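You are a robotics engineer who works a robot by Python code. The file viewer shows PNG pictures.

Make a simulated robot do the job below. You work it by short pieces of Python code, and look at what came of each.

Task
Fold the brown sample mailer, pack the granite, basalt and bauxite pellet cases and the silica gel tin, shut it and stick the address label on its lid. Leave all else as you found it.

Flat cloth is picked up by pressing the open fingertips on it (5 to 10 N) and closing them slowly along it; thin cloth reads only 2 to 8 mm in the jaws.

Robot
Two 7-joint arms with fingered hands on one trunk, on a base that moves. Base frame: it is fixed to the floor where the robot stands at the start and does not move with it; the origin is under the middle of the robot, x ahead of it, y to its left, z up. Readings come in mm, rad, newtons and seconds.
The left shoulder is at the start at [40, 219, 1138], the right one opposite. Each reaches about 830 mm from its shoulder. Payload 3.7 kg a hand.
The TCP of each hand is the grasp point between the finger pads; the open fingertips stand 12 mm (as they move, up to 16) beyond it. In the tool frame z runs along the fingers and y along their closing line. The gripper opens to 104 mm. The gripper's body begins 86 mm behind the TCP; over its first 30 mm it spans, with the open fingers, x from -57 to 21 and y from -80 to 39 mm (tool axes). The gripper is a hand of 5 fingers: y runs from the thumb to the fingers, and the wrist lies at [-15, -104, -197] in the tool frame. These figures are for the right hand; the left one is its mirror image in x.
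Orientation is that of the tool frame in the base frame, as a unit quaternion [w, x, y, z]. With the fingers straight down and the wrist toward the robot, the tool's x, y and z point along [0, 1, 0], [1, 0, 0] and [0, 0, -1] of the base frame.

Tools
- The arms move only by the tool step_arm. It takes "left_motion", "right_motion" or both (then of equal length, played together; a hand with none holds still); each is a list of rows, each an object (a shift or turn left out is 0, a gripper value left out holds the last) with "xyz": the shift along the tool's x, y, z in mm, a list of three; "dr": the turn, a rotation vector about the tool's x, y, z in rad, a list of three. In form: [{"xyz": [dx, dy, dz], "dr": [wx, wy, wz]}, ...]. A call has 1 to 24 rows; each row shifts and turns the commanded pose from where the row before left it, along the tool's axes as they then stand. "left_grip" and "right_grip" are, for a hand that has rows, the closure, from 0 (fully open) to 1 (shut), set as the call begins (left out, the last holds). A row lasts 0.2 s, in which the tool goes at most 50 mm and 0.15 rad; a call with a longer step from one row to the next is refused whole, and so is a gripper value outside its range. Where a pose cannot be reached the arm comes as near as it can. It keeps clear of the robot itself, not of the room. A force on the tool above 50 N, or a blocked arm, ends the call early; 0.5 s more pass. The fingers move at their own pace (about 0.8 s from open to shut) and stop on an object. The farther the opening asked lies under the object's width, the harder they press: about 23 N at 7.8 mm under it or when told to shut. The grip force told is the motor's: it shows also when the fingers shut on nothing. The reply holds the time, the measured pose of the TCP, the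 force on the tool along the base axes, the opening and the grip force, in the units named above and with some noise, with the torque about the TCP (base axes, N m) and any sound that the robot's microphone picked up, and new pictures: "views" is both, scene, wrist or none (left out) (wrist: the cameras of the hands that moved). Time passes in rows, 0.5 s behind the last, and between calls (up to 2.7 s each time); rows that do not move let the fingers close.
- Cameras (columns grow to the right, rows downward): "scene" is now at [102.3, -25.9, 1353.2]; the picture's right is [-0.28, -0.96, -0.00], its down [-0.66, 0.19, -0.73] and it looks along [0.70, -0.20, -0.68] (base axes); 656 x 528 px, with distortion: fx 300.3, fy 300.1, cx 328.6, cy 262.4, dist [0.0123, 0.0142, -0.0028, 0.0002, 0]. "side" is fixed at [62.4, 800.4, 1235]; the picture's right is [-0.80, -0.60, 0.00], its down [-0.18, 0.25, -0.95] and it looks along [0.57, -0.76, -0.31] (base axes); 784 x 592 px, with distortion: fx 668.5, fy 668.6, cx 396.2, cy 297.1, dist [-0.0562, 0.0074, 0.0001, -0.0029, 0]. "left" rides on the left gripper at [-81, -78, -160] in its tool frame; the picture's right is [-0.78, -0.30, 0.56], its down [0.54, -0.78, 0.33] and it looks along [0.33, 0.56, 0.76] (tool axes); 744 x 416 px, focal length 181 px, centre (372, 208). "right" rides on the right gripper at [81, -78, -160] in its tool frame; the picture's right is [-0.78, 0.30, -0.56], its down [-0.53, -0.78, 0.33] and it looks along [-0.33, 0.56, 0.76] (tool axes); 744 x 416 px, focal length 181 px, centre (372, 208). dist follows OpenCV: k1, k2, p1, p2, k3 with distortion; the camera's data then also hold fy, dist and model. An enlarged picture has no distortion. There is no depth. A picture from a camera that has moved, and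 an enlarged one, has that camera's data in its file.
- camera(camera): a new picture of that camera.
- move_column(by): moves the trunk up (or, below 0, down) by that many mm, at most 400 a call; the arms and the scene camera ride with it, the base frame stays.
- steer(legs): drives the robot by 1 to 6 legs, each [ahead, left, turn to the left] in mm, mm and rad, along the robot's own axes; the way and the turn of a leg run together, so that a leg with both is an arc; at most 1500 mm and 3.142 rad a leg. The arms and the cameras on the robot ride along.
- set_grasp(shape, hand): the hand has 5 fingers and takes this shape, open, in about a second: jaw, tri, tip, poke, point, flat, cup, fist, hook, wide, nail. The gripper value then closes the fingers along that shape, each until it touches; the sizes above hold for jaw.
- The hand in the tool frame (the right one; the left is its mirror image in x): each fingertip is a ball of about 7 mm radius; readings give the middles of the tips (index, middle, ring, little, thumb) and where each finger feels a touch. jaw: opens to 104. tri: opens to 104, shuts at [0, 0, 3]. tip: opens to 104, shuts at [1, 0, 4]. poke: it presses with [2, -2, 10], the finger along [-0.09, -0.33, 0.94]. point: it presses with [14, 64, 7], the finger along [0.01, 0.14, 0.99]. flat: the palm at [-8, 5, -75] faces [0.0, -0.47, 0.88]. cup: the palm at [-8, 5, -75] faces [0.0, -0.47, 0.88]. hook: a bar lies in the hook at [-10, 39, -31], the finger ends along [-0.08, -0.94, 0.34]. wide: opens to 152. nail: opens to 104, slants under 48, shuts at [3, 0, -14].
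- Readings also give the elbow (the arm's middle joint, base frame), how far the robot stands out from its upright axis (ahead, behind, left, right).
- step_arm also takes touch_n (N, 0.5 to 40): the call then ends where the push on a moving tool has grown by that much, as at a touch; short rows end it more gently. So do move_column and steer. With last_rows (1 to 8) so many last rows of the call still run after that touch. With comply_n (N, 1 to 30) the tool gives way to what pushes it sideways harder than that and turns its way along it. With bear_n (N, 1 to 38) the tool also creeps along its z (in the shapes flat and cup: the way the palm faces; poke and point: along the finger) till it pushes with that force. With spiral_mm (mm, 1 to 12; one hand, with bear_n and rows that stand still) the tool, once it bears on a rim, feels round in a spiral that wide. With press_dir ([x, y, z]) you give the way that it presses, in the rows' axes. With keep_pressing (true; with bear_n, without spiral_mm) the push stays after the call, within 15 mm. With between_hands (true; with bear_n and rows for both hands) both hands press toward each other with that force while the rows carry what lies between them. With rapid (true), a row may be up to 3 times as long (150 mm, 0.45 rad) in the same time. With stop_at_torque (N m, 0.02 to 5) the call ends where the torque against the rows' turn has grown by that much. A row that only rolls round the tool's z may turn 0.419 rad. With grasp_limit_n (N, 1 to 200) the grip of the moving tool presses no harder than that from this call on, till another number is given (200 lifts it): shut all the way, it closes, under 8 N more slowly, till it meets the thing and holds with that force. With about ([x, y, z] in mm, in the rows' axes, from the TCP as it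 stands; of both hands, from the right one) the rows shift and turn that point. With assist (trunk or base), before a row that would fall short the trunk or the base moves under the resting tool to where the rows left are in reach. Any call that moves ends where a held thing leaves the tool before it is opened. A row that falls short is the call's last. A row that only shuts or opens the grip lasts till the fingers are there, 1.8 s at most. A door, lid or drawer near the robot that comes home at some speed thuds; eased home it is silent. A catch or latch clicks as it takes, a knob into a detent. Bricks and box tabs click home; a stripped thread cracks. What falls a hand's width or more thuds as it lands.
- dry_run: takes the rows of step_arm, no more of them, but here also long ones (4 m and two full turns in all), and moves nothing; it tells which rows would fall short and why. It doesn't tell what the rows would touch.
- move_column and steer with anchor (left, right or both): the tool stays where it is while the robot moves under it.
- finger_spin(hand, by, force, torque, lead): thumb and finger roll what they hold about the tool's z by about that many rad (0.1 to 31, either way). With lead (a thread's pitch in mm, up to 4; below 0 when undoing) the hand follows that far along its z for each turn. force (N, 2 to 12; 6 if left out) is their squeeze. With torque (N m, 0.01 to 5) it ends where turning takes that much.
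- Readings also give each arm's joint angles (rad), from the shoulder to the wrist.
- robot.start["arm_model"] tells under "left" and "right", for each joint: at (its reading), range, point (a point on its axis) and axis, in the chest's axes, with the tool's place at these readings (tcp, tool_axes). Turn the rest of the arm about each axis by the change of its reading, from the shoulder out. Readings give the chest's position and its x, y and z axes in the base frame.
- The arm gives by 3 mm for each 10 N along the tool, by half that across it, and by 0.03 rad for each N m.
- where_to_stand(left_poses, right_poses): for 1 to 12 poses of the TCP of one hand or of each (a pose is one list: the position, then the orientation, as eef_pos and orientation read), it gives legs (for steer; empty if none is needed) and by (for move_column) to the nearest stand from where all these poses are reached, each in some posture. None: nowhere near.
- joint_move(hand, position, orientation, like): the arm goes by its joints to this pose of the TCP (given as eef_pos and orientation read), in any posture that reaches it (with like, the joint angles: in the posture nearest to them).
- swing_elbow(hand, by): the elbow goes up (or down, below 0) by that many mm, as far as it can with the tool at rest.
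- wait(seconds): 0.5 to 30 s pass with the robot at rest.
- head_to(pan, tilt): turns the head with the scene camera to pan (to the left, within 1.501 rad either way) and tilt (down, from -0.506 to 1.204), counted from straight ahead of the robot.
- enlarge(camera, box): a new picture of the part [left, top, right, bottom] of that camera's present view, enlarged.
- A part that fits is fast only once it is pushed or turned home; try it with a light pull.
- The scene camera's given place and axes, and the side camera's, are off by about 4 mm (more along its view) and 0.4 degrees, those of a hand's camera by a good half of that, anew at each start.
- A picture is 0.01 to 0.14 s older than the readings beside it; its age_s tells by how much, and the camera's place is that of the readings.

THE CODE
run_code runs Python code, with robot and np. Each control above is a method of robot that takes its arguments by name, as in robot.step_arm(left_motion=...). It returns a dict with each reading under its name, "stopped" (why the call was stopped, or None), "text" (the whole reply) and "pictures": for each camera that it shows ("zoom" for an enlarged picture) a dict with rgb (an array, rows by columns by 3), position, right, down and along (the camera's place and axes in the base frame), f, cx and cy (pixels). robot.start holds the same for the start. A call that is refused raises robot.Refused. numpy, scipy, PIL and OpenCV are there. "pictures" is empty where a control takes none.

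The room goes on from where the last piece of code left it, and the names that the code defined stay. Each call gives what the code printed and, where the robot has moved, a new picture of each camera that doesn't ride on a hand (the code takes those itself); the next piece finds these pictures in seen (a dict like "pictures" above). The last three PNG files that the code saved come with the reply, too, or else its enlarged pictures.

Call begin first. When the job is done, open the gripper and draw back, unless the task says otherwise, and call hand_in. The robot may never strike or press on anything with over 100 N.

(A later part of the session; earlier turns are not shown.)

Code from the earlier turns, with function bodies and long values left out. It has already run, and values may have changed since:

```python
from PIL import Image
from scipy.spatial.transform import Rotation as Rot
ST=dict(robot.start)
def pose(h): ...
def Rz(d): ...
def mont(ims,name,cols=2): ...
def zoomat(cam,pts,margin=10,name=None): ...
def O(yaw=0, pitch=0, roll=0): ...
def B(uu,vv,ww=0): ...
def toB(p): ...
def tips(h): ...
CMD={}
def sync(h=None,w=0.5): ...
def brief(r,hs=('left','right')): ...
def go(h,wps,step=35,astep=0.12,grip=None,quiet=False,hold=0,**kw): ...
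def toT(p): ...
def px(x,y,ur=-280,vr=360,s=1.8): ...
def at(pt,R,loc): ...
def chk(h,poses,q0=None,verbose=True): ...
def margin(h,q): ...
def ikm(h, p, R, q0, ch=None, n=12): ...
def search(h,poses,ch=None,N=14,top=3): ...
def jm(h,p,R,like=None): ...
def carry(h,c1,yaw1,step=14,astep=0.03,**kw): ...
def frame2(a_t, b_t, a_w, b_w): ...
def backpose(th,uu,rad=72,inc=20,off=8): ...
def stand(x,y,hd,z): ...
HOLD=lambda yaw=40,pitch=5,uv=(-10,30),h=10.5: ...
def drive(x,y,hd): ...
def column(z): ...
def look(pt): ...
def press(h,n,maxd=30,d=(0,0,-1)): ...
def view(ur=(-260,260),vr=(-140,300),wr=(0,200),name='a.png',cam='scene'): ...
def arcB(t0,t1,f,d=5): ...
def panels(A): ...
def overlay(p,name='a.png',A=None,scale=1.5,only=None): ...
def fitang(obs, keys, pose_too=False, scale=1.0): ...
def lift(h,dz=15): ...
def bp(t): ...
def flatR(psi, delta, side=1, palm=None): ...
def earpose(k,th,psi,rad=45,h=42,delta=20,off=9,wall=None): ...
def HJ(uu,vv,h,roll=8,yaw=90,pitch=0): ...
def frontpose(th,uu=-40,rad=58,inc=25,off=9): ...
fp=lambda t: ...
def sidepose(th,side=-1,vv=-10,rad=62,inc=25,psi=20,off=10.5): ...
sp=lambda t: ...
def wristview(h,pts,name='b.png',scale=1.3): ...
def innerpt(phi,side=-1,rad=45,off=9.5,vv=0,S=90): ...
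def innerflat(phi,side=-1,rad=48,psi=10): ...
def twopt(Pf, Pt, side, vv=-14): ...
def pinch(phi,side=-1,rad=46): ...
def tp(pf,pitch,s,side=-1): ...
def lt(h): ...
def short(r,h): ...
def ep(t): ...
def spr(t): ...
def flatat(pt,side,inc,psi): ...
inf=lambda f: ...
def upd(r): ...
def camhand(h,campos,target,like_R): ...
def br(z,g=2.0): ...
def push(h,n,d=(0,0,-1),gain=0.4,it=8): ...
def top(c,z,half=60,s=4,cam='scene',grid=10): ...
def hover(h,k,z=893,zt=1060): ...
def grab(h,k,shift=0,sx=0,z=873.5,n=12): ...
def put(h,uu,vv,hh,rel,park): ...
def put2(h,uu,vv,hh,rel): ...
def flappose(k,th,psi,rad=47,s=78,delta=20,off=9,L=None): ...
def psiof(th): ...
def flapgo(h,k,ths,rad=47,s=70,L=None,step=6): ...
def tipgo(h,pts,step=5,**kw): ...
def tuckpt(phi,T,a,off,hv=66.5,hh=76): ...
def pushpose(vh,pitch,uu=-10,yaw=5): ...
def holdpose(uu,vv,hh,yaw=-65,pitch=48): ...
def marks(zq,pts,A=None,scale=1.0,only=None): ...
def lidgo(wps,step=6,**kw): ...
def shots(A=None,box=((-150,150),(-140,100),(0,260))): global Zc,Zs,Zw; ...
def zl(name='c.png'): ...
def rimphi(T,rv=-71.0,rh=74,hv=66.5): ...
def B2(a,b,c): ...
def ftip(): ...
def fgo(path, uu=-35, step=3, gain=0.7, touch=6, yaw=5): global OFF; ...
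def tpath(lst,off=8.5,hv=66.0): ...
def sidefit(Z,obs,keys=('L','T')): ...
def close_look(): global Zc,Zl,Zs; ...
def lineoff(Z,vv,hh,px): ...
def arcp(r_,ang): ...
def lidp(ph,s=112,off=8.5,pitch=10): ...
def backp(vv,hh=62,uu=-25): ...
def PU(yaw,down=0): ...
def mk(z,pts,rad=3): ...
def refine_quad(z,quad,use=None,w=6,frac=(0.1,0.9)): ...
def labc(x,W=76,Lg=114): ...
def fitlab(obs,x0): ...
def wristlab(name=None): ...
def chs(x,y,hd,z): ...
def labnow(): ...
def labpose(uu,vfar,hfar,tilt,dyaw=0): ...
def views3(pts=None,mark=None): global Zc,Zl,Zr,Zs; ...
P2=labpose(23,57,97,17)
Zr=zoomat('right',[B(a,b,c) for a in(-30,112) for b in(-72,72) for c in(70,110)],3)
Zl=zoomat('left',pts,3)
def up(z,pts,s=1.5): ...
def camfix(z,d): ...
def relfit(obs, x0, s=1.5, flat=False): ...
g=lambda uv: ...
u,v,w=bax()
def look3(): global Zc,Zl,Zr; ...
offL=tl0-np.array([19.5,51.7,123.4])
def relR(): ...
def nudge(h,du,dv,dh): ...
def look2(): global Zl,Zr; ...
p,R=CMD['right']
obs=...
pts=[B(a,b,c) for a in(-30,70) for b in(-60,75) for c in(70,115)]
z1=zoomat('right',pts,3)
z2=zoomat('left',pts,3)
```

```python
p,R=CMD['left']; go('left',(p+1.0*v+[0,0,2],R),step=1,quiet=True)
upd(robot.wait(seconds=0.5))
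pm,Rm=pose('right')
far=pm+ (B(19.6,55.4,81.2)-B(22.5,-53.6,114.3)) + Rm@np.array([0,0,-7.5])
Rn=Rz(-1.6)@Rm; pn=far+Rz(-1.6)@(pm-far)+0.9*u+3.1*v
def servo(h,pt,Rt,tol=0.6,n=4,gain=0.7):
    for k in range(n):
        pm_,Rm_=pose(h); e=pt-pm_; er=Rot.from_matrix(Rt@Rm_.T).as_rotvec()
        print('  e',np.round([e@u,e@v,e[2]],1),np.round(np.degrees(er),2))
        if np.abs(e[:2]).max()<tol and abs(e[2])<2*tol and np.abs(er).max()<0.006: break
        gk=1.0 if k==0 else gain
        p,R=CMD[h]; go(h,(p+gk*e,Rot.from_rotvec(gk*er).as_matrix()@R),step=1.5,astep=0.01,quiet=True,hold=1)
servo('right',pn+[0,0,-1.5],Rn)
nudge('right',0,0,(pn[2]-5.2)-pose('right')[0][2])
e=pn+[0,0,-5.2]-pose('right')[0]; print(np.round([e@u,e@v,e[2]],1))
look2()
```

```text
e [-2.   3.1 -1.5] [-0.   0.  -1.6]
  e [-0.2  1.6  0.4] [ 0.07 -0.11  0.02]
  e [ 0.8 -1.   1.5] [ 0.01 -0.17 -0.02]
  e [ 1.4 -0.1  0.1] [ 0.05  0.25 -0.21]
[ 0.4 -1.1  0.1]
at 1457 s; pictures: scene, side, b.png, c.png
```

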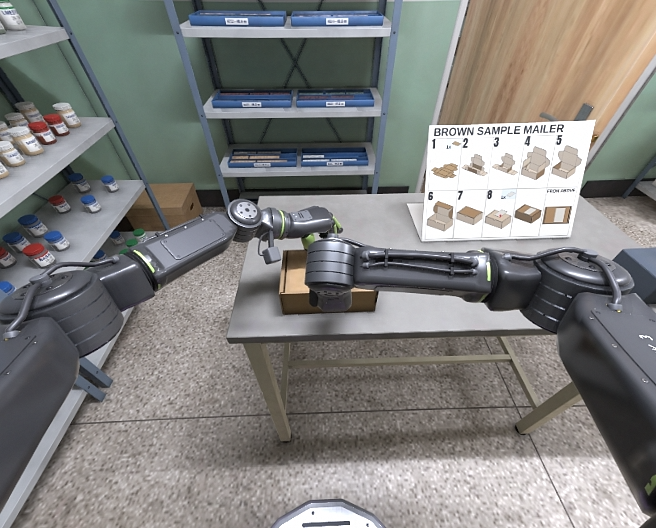

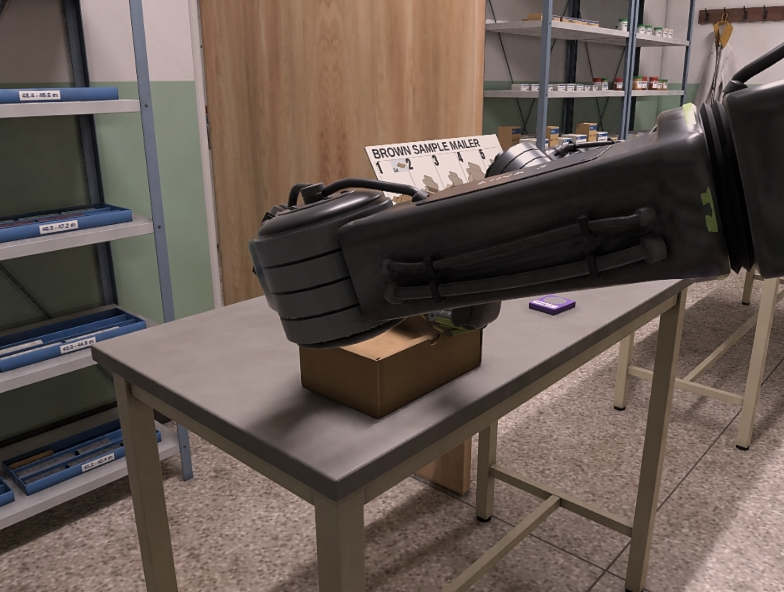

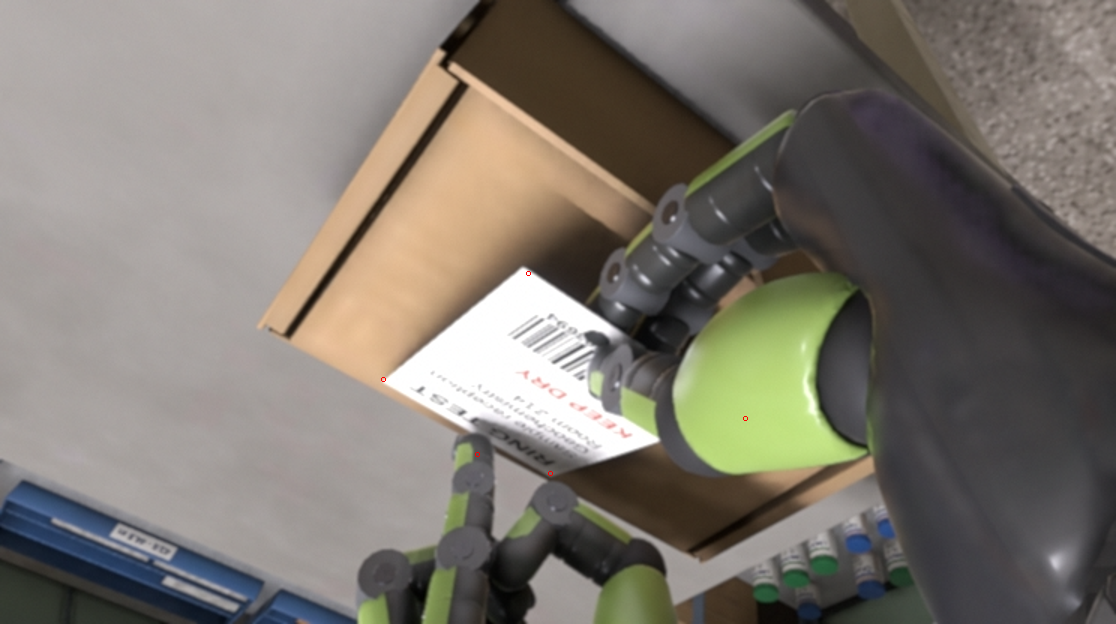

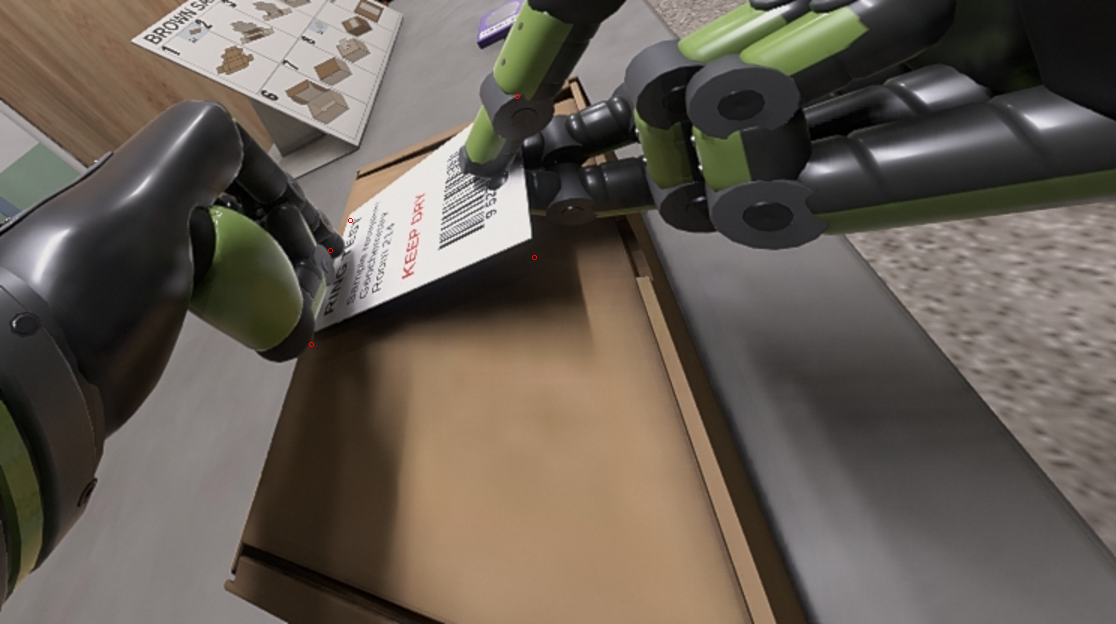

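```python
obs=[(Zr,{'FR':(439,47),'BR':(257,327),'BL':(699,562)},{0:(523,266),3:(384,380),2:(556,475)}),
     (Zl,{'BL':(224,585),'BR':(357,171),'FR':(577,77)},{2:(315,332),3:(350,215),1:(532,238)})]
x,C,cams=relfit(obs,[21,-51,110,0,17,0])
p,R=CMD['left']
r=go('left',(p+[0,0,-16],R),step=0.7,touch_n=1.0)
print('left tip',np.round(toB(tips('left')[0])-offL,1),ST.get('left_touch'))
Rl_=pose('left')[1]
r=upd(robot.step_arm(left_motion=[{}]*6,bear_n=4,press_dir=[float(t) for t in Rl_.T@np.array([0,0,-1.])],keep_pressing=True)); brief(r)
upd(robot.wait(seconds=1))
print('left tip',np.round(toB(tips('left')[0])-offL,1),np.round(relR(),1))
look2()
```

```text
x [ 20.3 -50.2 110.4   0.4  16.6   0.7] rms 0.78 max 1.8
[[ 58.3 -50.1 109.9]
 [-17.7 -50.3 110.8]
 [-18.4  58.9  78.3]
 [ 57.6  59.1  77.4]]
far centre [19.6 59.  77.8]
L p=[608.1 124.  947.8] F=[-0.4  0.5 -0.4] gap=0.2 gf=0.1 |  left_touch: [[-4.7, -4.0, 8.0], -, -, -, -] / right_touch: [[8.1, 1.2, 3.0], [-8.8, -0.5, 4.2], -, -, [-0.4, -0.8, 3.3]] / stopped in row 12 (left hand): the force on the tool changed by as much as was asked; the commanded pose now lies on the row's line, as far along as the tool got
     err [-0.9  1.1  5.8] 0.4
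left tip [20.9 54.4 85.6] [[-4.7, -4.0, 8.0], None, None, None, None]
L p=[608.8 123.2 944.8] F=[ 1.8 -0.4  3.7] gap=0.2 gf=0.0 | R p=[514.1 132.4 966.3] F=[-1.2  0.3  0.3] gap=0.0 gf=7.8 |  left_mean force: [0.38, -0.08, 2.12] / left_still pressing with: 4 / left_touch: [[-2.9, 1.0, 8.4], -, -, -, -] / right_mean force: [-0.21, 0.16, -0.01] / right_touch: [[8.3, 0.6, 2.5], [-8.9, 0.1, 3.9], -, -, [0.3, -0.2, 2.9]]
left tip [22.5 56.2 83.9] [-1.9  4.6 -4.9]
at 1463 s; pictures: scene, side, b.png, c.png
```

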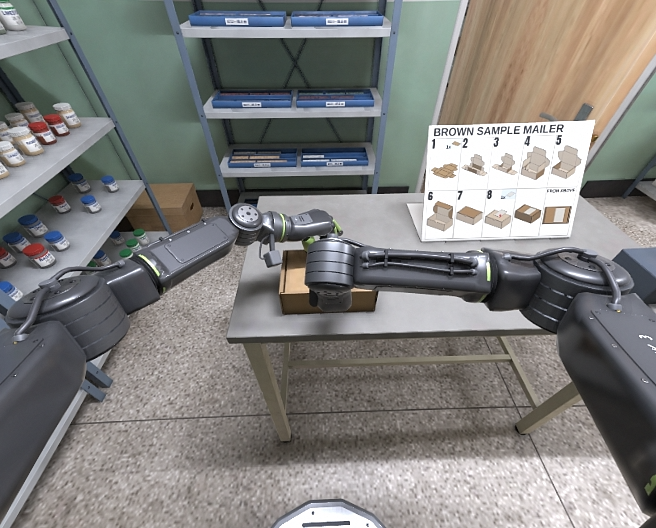

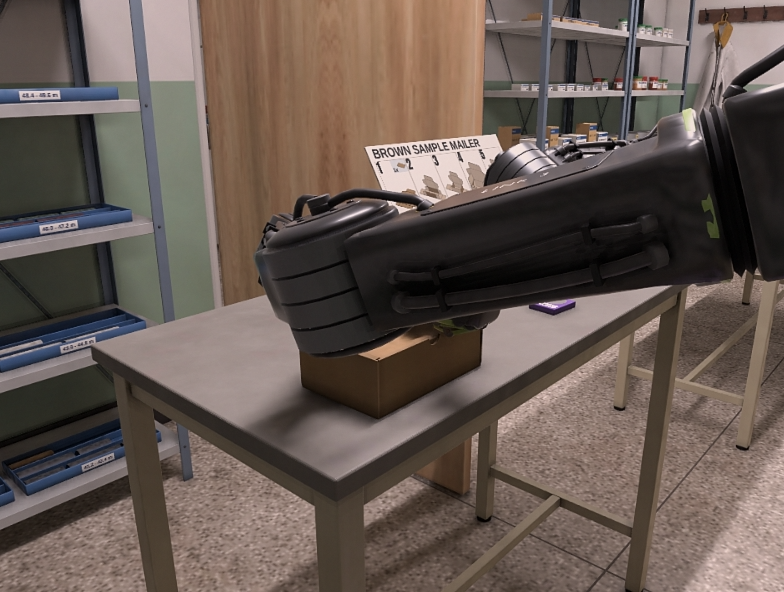

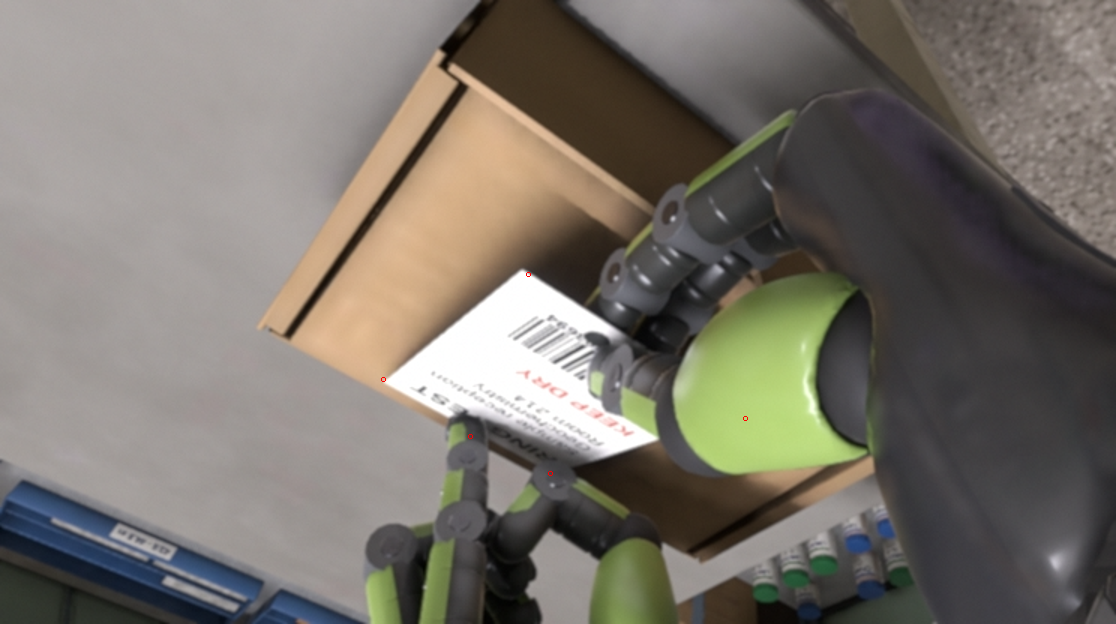

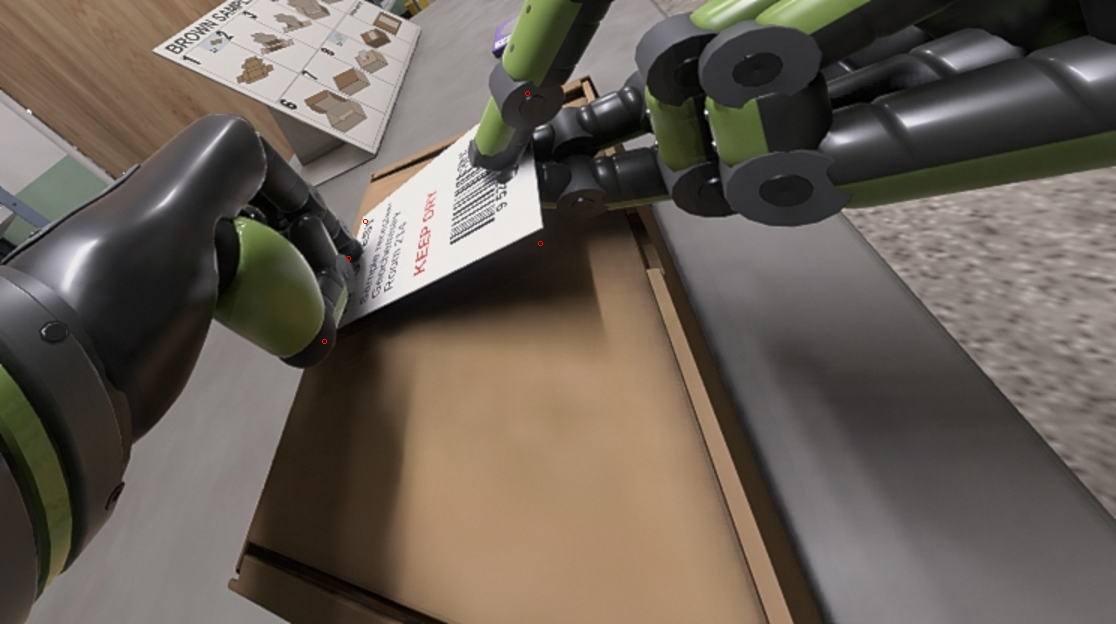

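```python
p,R=CMD['right']
r=go('right',(p+[0,0,1.5],R),step=0.5,grip=0.945,hold=3)
print(np.round([toB(t) for t in tips('right')[[0,1,4]]],1), ST['left_wrist_force'])
look2()
```

```text
R p=[512.3 130.6 968.3] F=[-0.9  0.  -0.8] gap=5.2 gf=0.1 |  left_mean force: [1.64, -1.55, 4.33] / left_still pressing with: 4 / left_touch: [[-3.2, -2.5, 7.7], -, -, -, -] / right_mean force: [-0.34, 0.34, 0.11] / right_touch: [-, [-9.2, 2.9, 4.7], -, -, -]
     err [-0.3 -1.7  0.6] 0.2
[[ 33.4 -41.2  97.4]
 [ 16.  -40.4  97.9]
 [ 24.5 -33.8 116.1]] [2.4, -0.8, 4.2]
at 1465 s; pictures: scene, side, b.png, c.png
```

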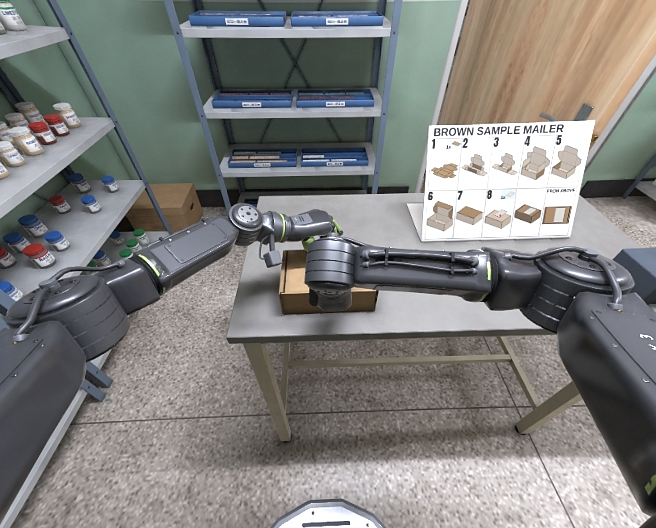

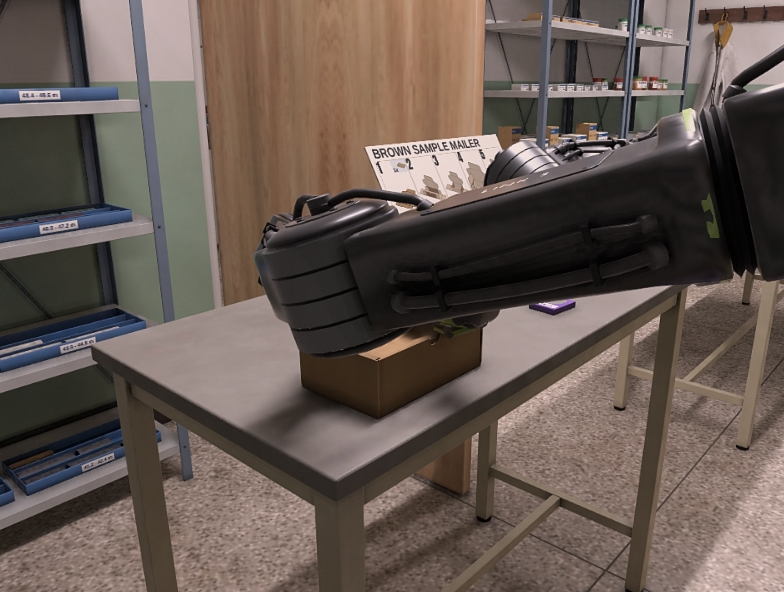

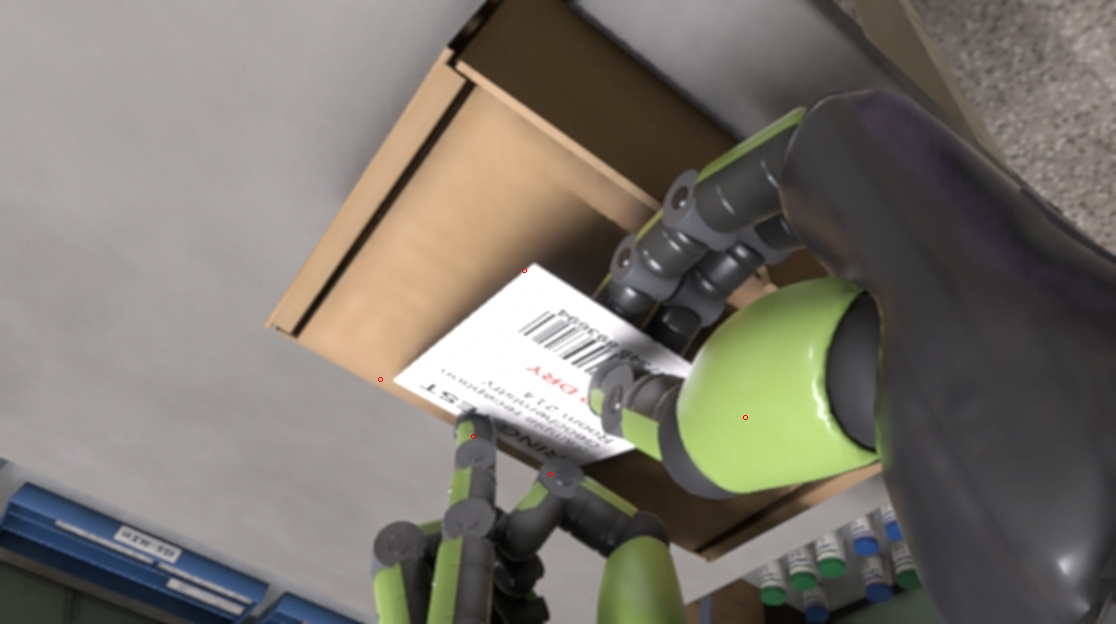

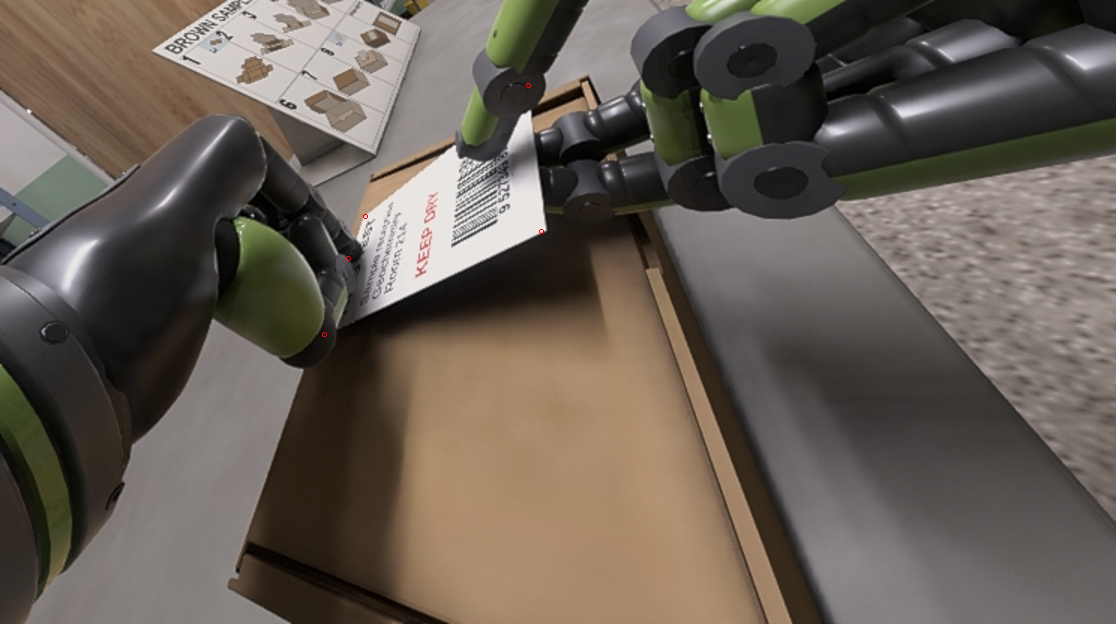

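```python
p,R=CMD['right']
r=go('right',(p-11*v+[0,0,0.5],R),step=1.2,hold=1)
Zl=zoomat('left',[B(a,b,c) for a in(-108,108) for b in(-72,72) for c in(65,110)],3); up(Zl,[]).save('a.png')
p,R=CMD['right']
r=go('right',(p-24*v,R),step=1.2,hold=1)
look2()
```

```text
R p=[503.8 132.3 968.1] F=[-0.3 -0.6 -0.9] gap=4.6 gf=0.0 |  left_still pressing with: 4 / left_touch: [[-2.5, -0.1, 8.0], -, -, -, -]
     err [ 2.2 -0.9 -0.1] 0.4
R p=[478.  135.3 968.6] F=[ 0.7 -0.5  0. ] gap=5.5 gf=0.2 |  left_still pressing with: 4 / left_touch: [[-1.9, -0.3, 8.3], -, -, -, -]
     err [0.3 0.3 0.4] 0.3
at 1471 s; pictures: scene, side, a.png, b.png, c.png
```

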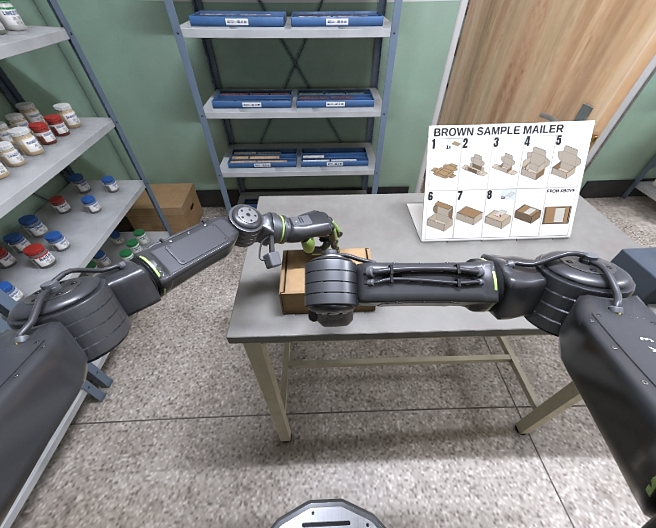

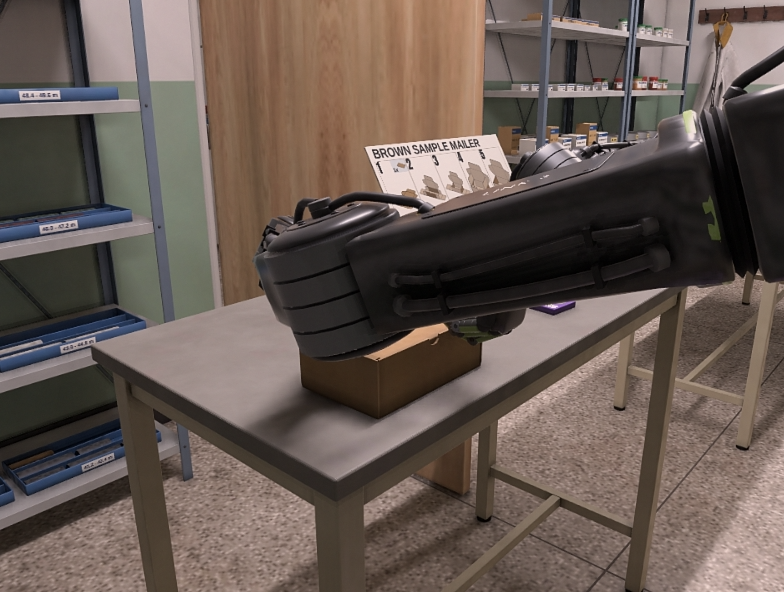

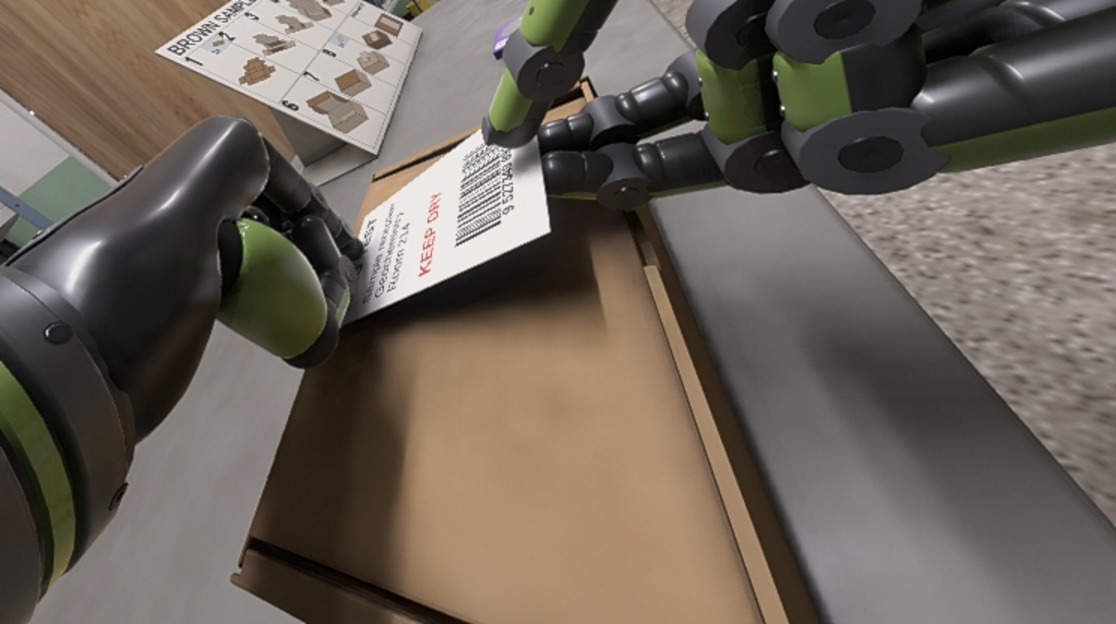

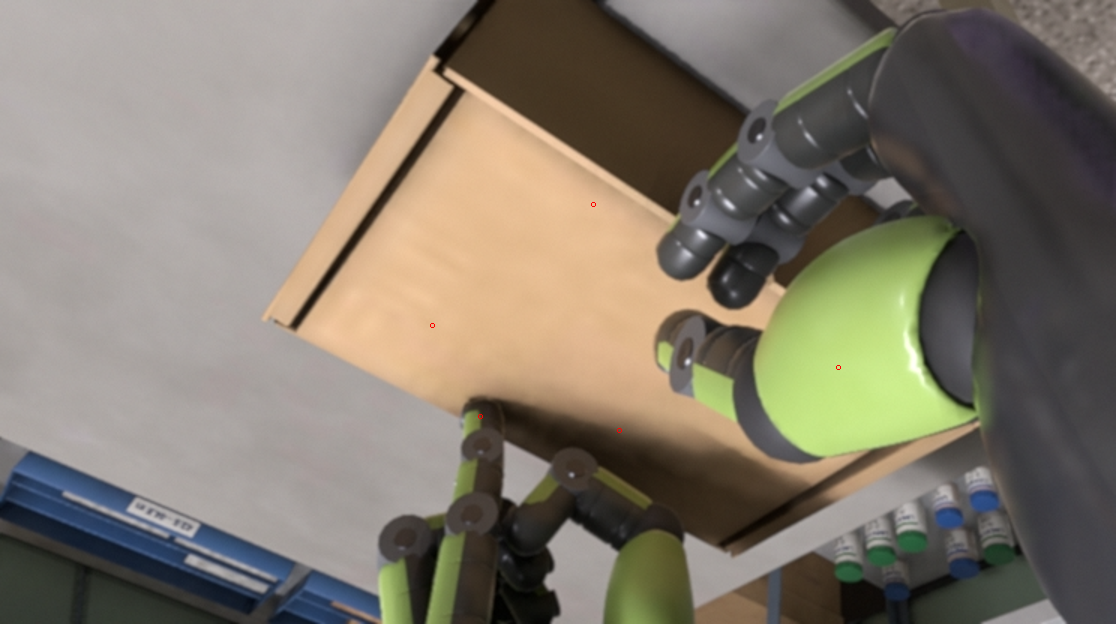

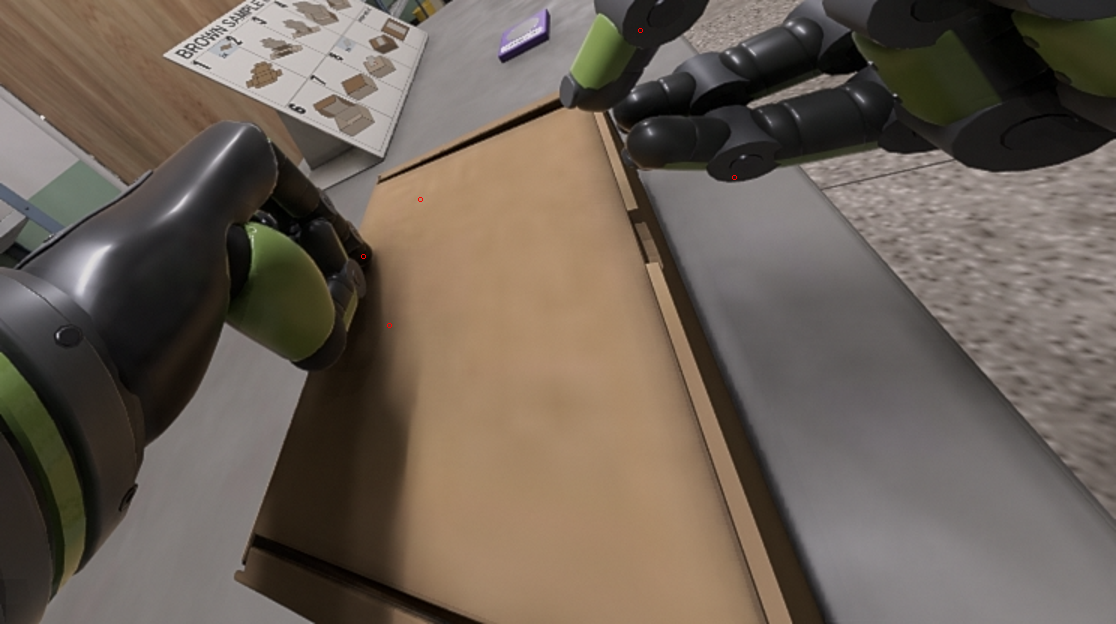

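```python
r=upd(robot.wait(seconds=0.5)); brief(r)
print('left tip',np.round(toB(tips('left')[0])-offL,1))
A=robot.camera(camera='left')['pictures']['left']; Bq=robot.camera(camera='right')['pictures']['right']
mont([Image.fromarray(A['rgb']),Image.fromarray(Bq['rgb'])],'a.png',1)
z1=zoomat('left',[B(a,b,76) for a in(-30,70) for b in(-68,68)],3); z2=zoomat('right',[B(a,b,76) for a in(-30,70) for b in(-68,68)],3)
mont([Image.fromarray(z1['rgb']),Image.fromarray(z2['rgb'])],'b.png',1)
```

```text
L p=[608.  123.6 941.6] F=[ 0.  -0.2  3. ] gap=0.2 gf=0.0 | R p=[478.5 135.1 968.5] F=[ 0.5  0.8 -0.6] gap=5.5 gf=0.0 |  left_mean force: [-0.79, 0.13, 3.67] / left_still pressing with: 4 / left_touch: [[-2.2, -0.1, 7.7], -, -, -, -] / right_mean force: [0.08, -0.31, 0.26]
left tip [25.1 55.1 80.3]
at 1472 s; pictures: scene, side, a.png, b.png
```

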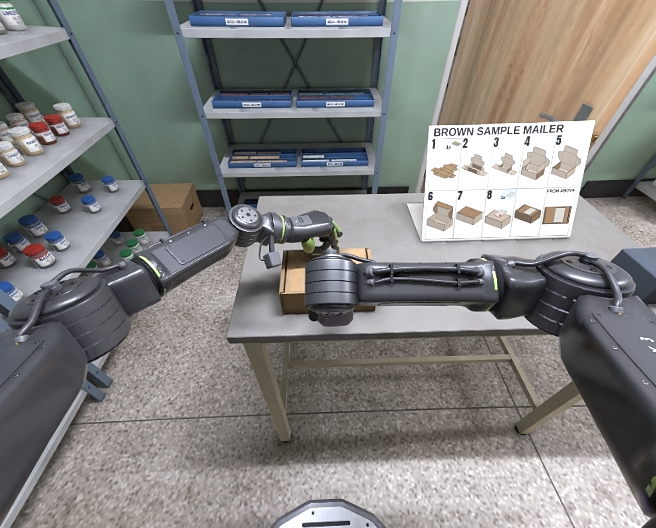

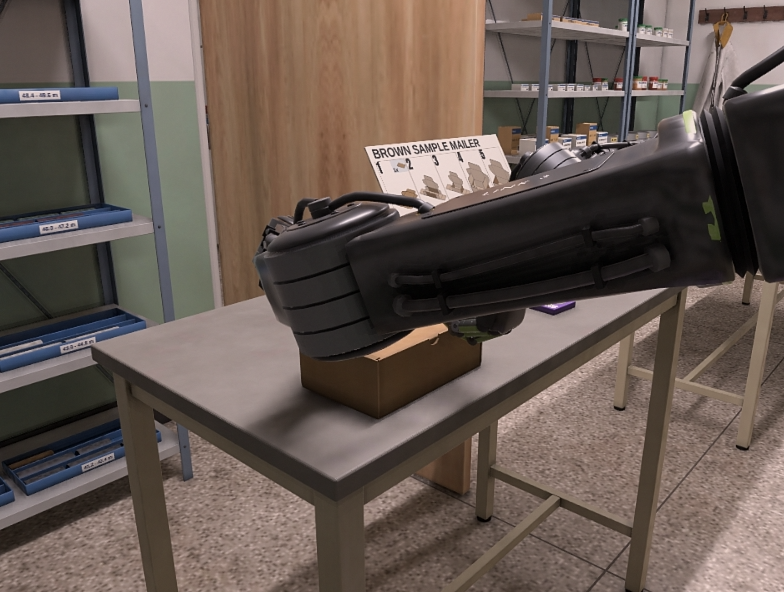

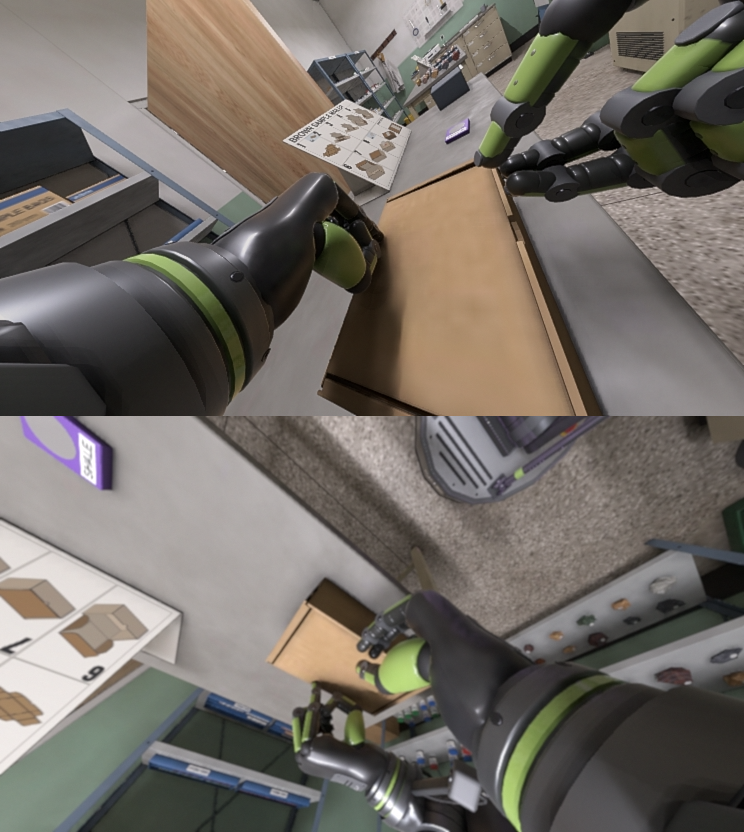

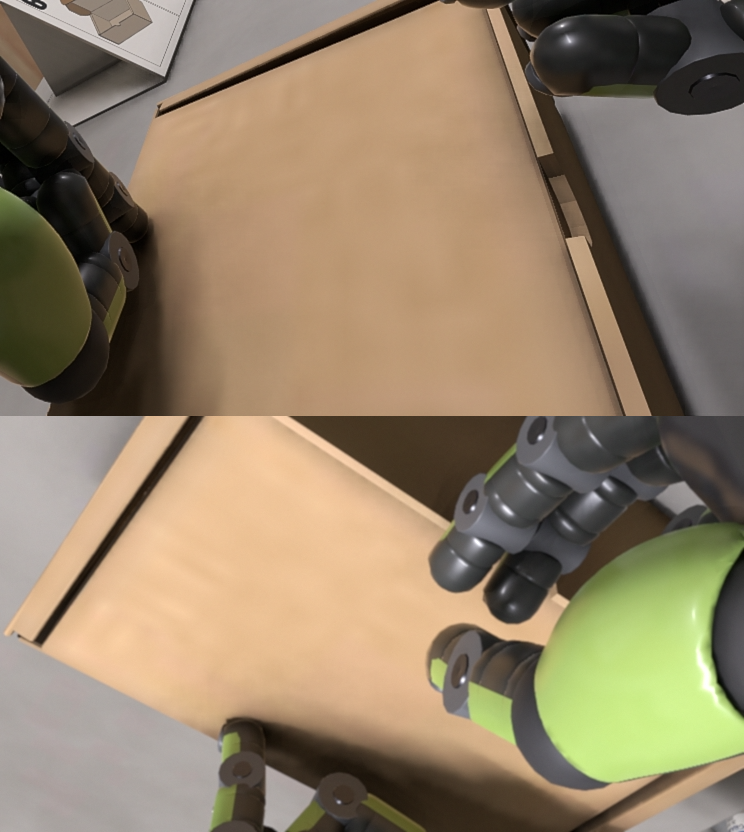

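```python
sync('left',0)
p,R=CMD['left']
r=go('left',(p+[0,0,14],R),step=1,hold=2)
upd(robot.wait(seconds=1))
z1=zoomat('left',[B(a,b,76) for a in(-105,105) for b in(-68,68)],3); z2=zoomat('right',[B(a,b,76) for a in(-105,105) for b in(-68,68)],3)
mont([Image.fromarray(z1['rgb']),Image.fromarray(z2['rgb'])],'b.png',1)
```

```text
L p=[608.8 124.  954.9] F=[-0.1 -0.4  0.2] gap=0.2 gf=0.1 |  left_mean force: [-0.12, -0.37, -0.16] / right_mean force: [0.46, -0.07, 0.37]
     err [ 0.8  0.4 -0.7] 0.2
at 1476 s; pictures: scene, side, b.png
```

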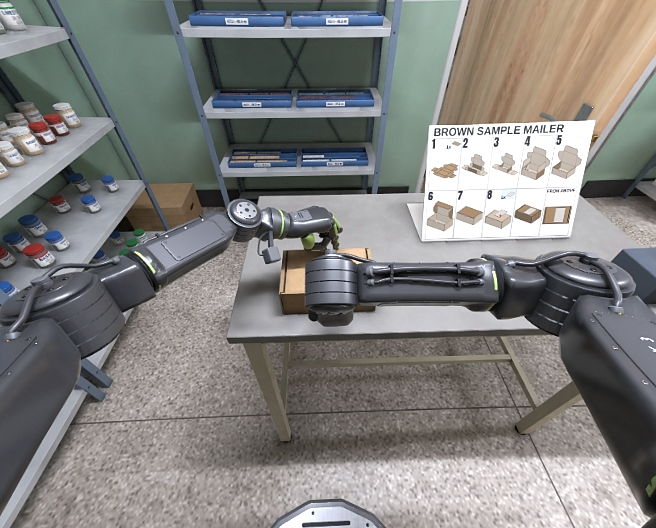

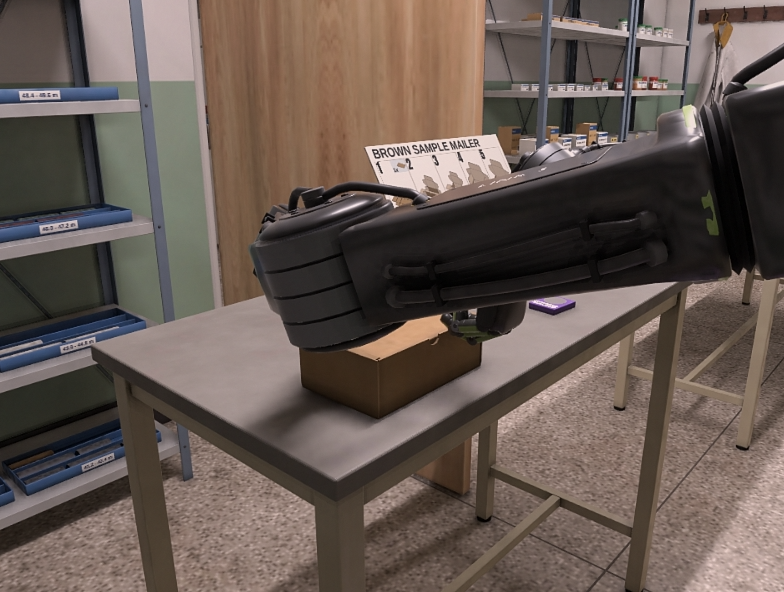

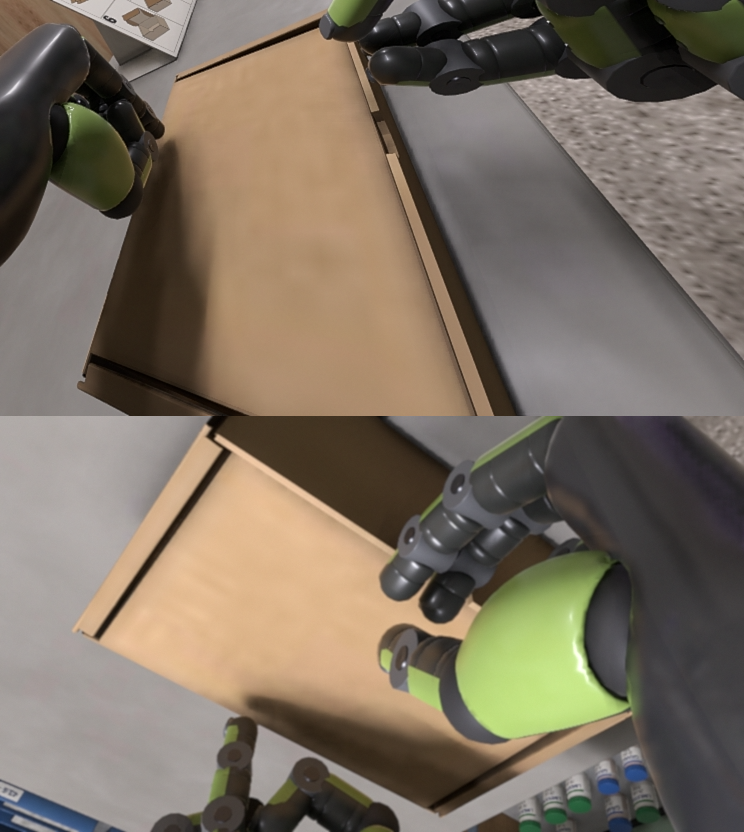

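```python
p,R=CMD['right']
go('right',[(p-20*v+[0,0,30],R),(np.array([470,-120,1060.]),PU(-8,15))],step=20,astep=0.06)
p,R=CMD['left']
go('left',[(p+[0,0,60],R),(np.array([520,440,1130.]),O(-50,20))],step=25,astep=0.08)
print(ST['left_elbow'])
r=robot.camera(camera='scene'); 
pts=[B(a,b,c) for a in(-130,130) for b in(-90,120) for c in(0,80)]
Zs=zoomat('scene',pts,4,'a.png')
```

```text
R p=[ 470.  -119.3 1061.7] F=[-0.6 -0.9  0.6] gap=5.5 gf=0.0 |  
     err [0.  0.7 1.7] 0.4
L p=[ 520.7  440.1 1127.9] F=[-0.4  1.   0.8] gap=0.2 gf=0.1 |  
     err [ 0.7  0.1 -2.1] 0.3
[170.3, 722.1, 1243.4]
at 1484 s; pictures: scene, side, a.png
```

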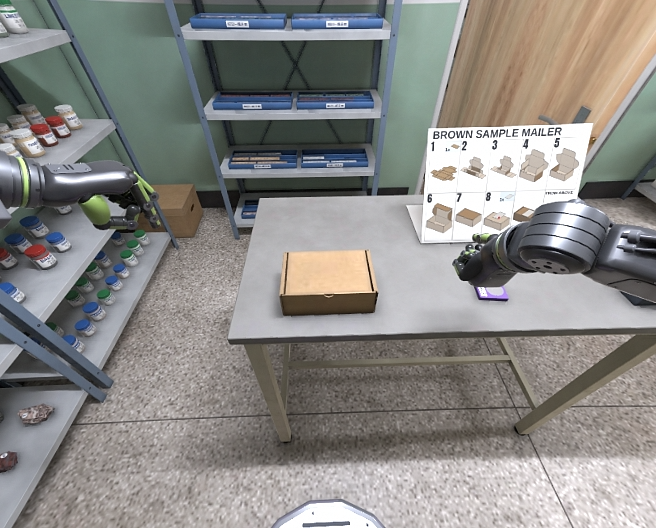

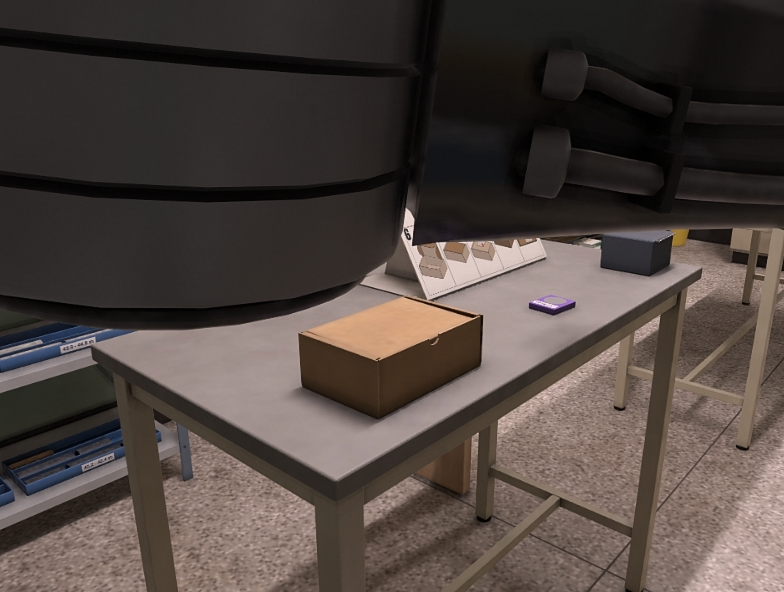

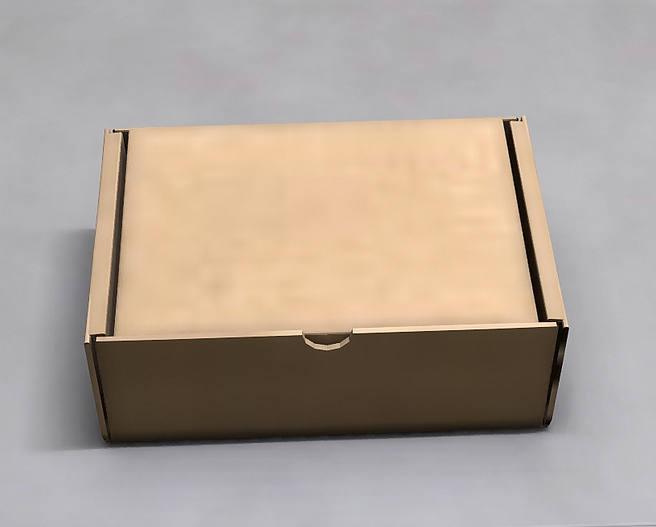

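```python
ims=[]
for pan,tilt in [(1.3,1.0),(0.6,1.15),(-0.6,1.15),(-1.3,1.0)]:
    r=upd(robot.head_to(pan=pan,tilt=tilt)); ims.append(Image.fromarray(r['pictures']['scene']['rgb']))
mont(ims,'a.png')
r=upd(robot.head_to(pan=-0.15,tilt=0.7))
ims=[Image.fromarray(robot.camera(camera=c)['pictures'][c]['rgb']) for c in('left','right')]
mont(ims,'b.png',1)
```

```text
at 1493 s; pictures: scene, side, a.png, b.png
```

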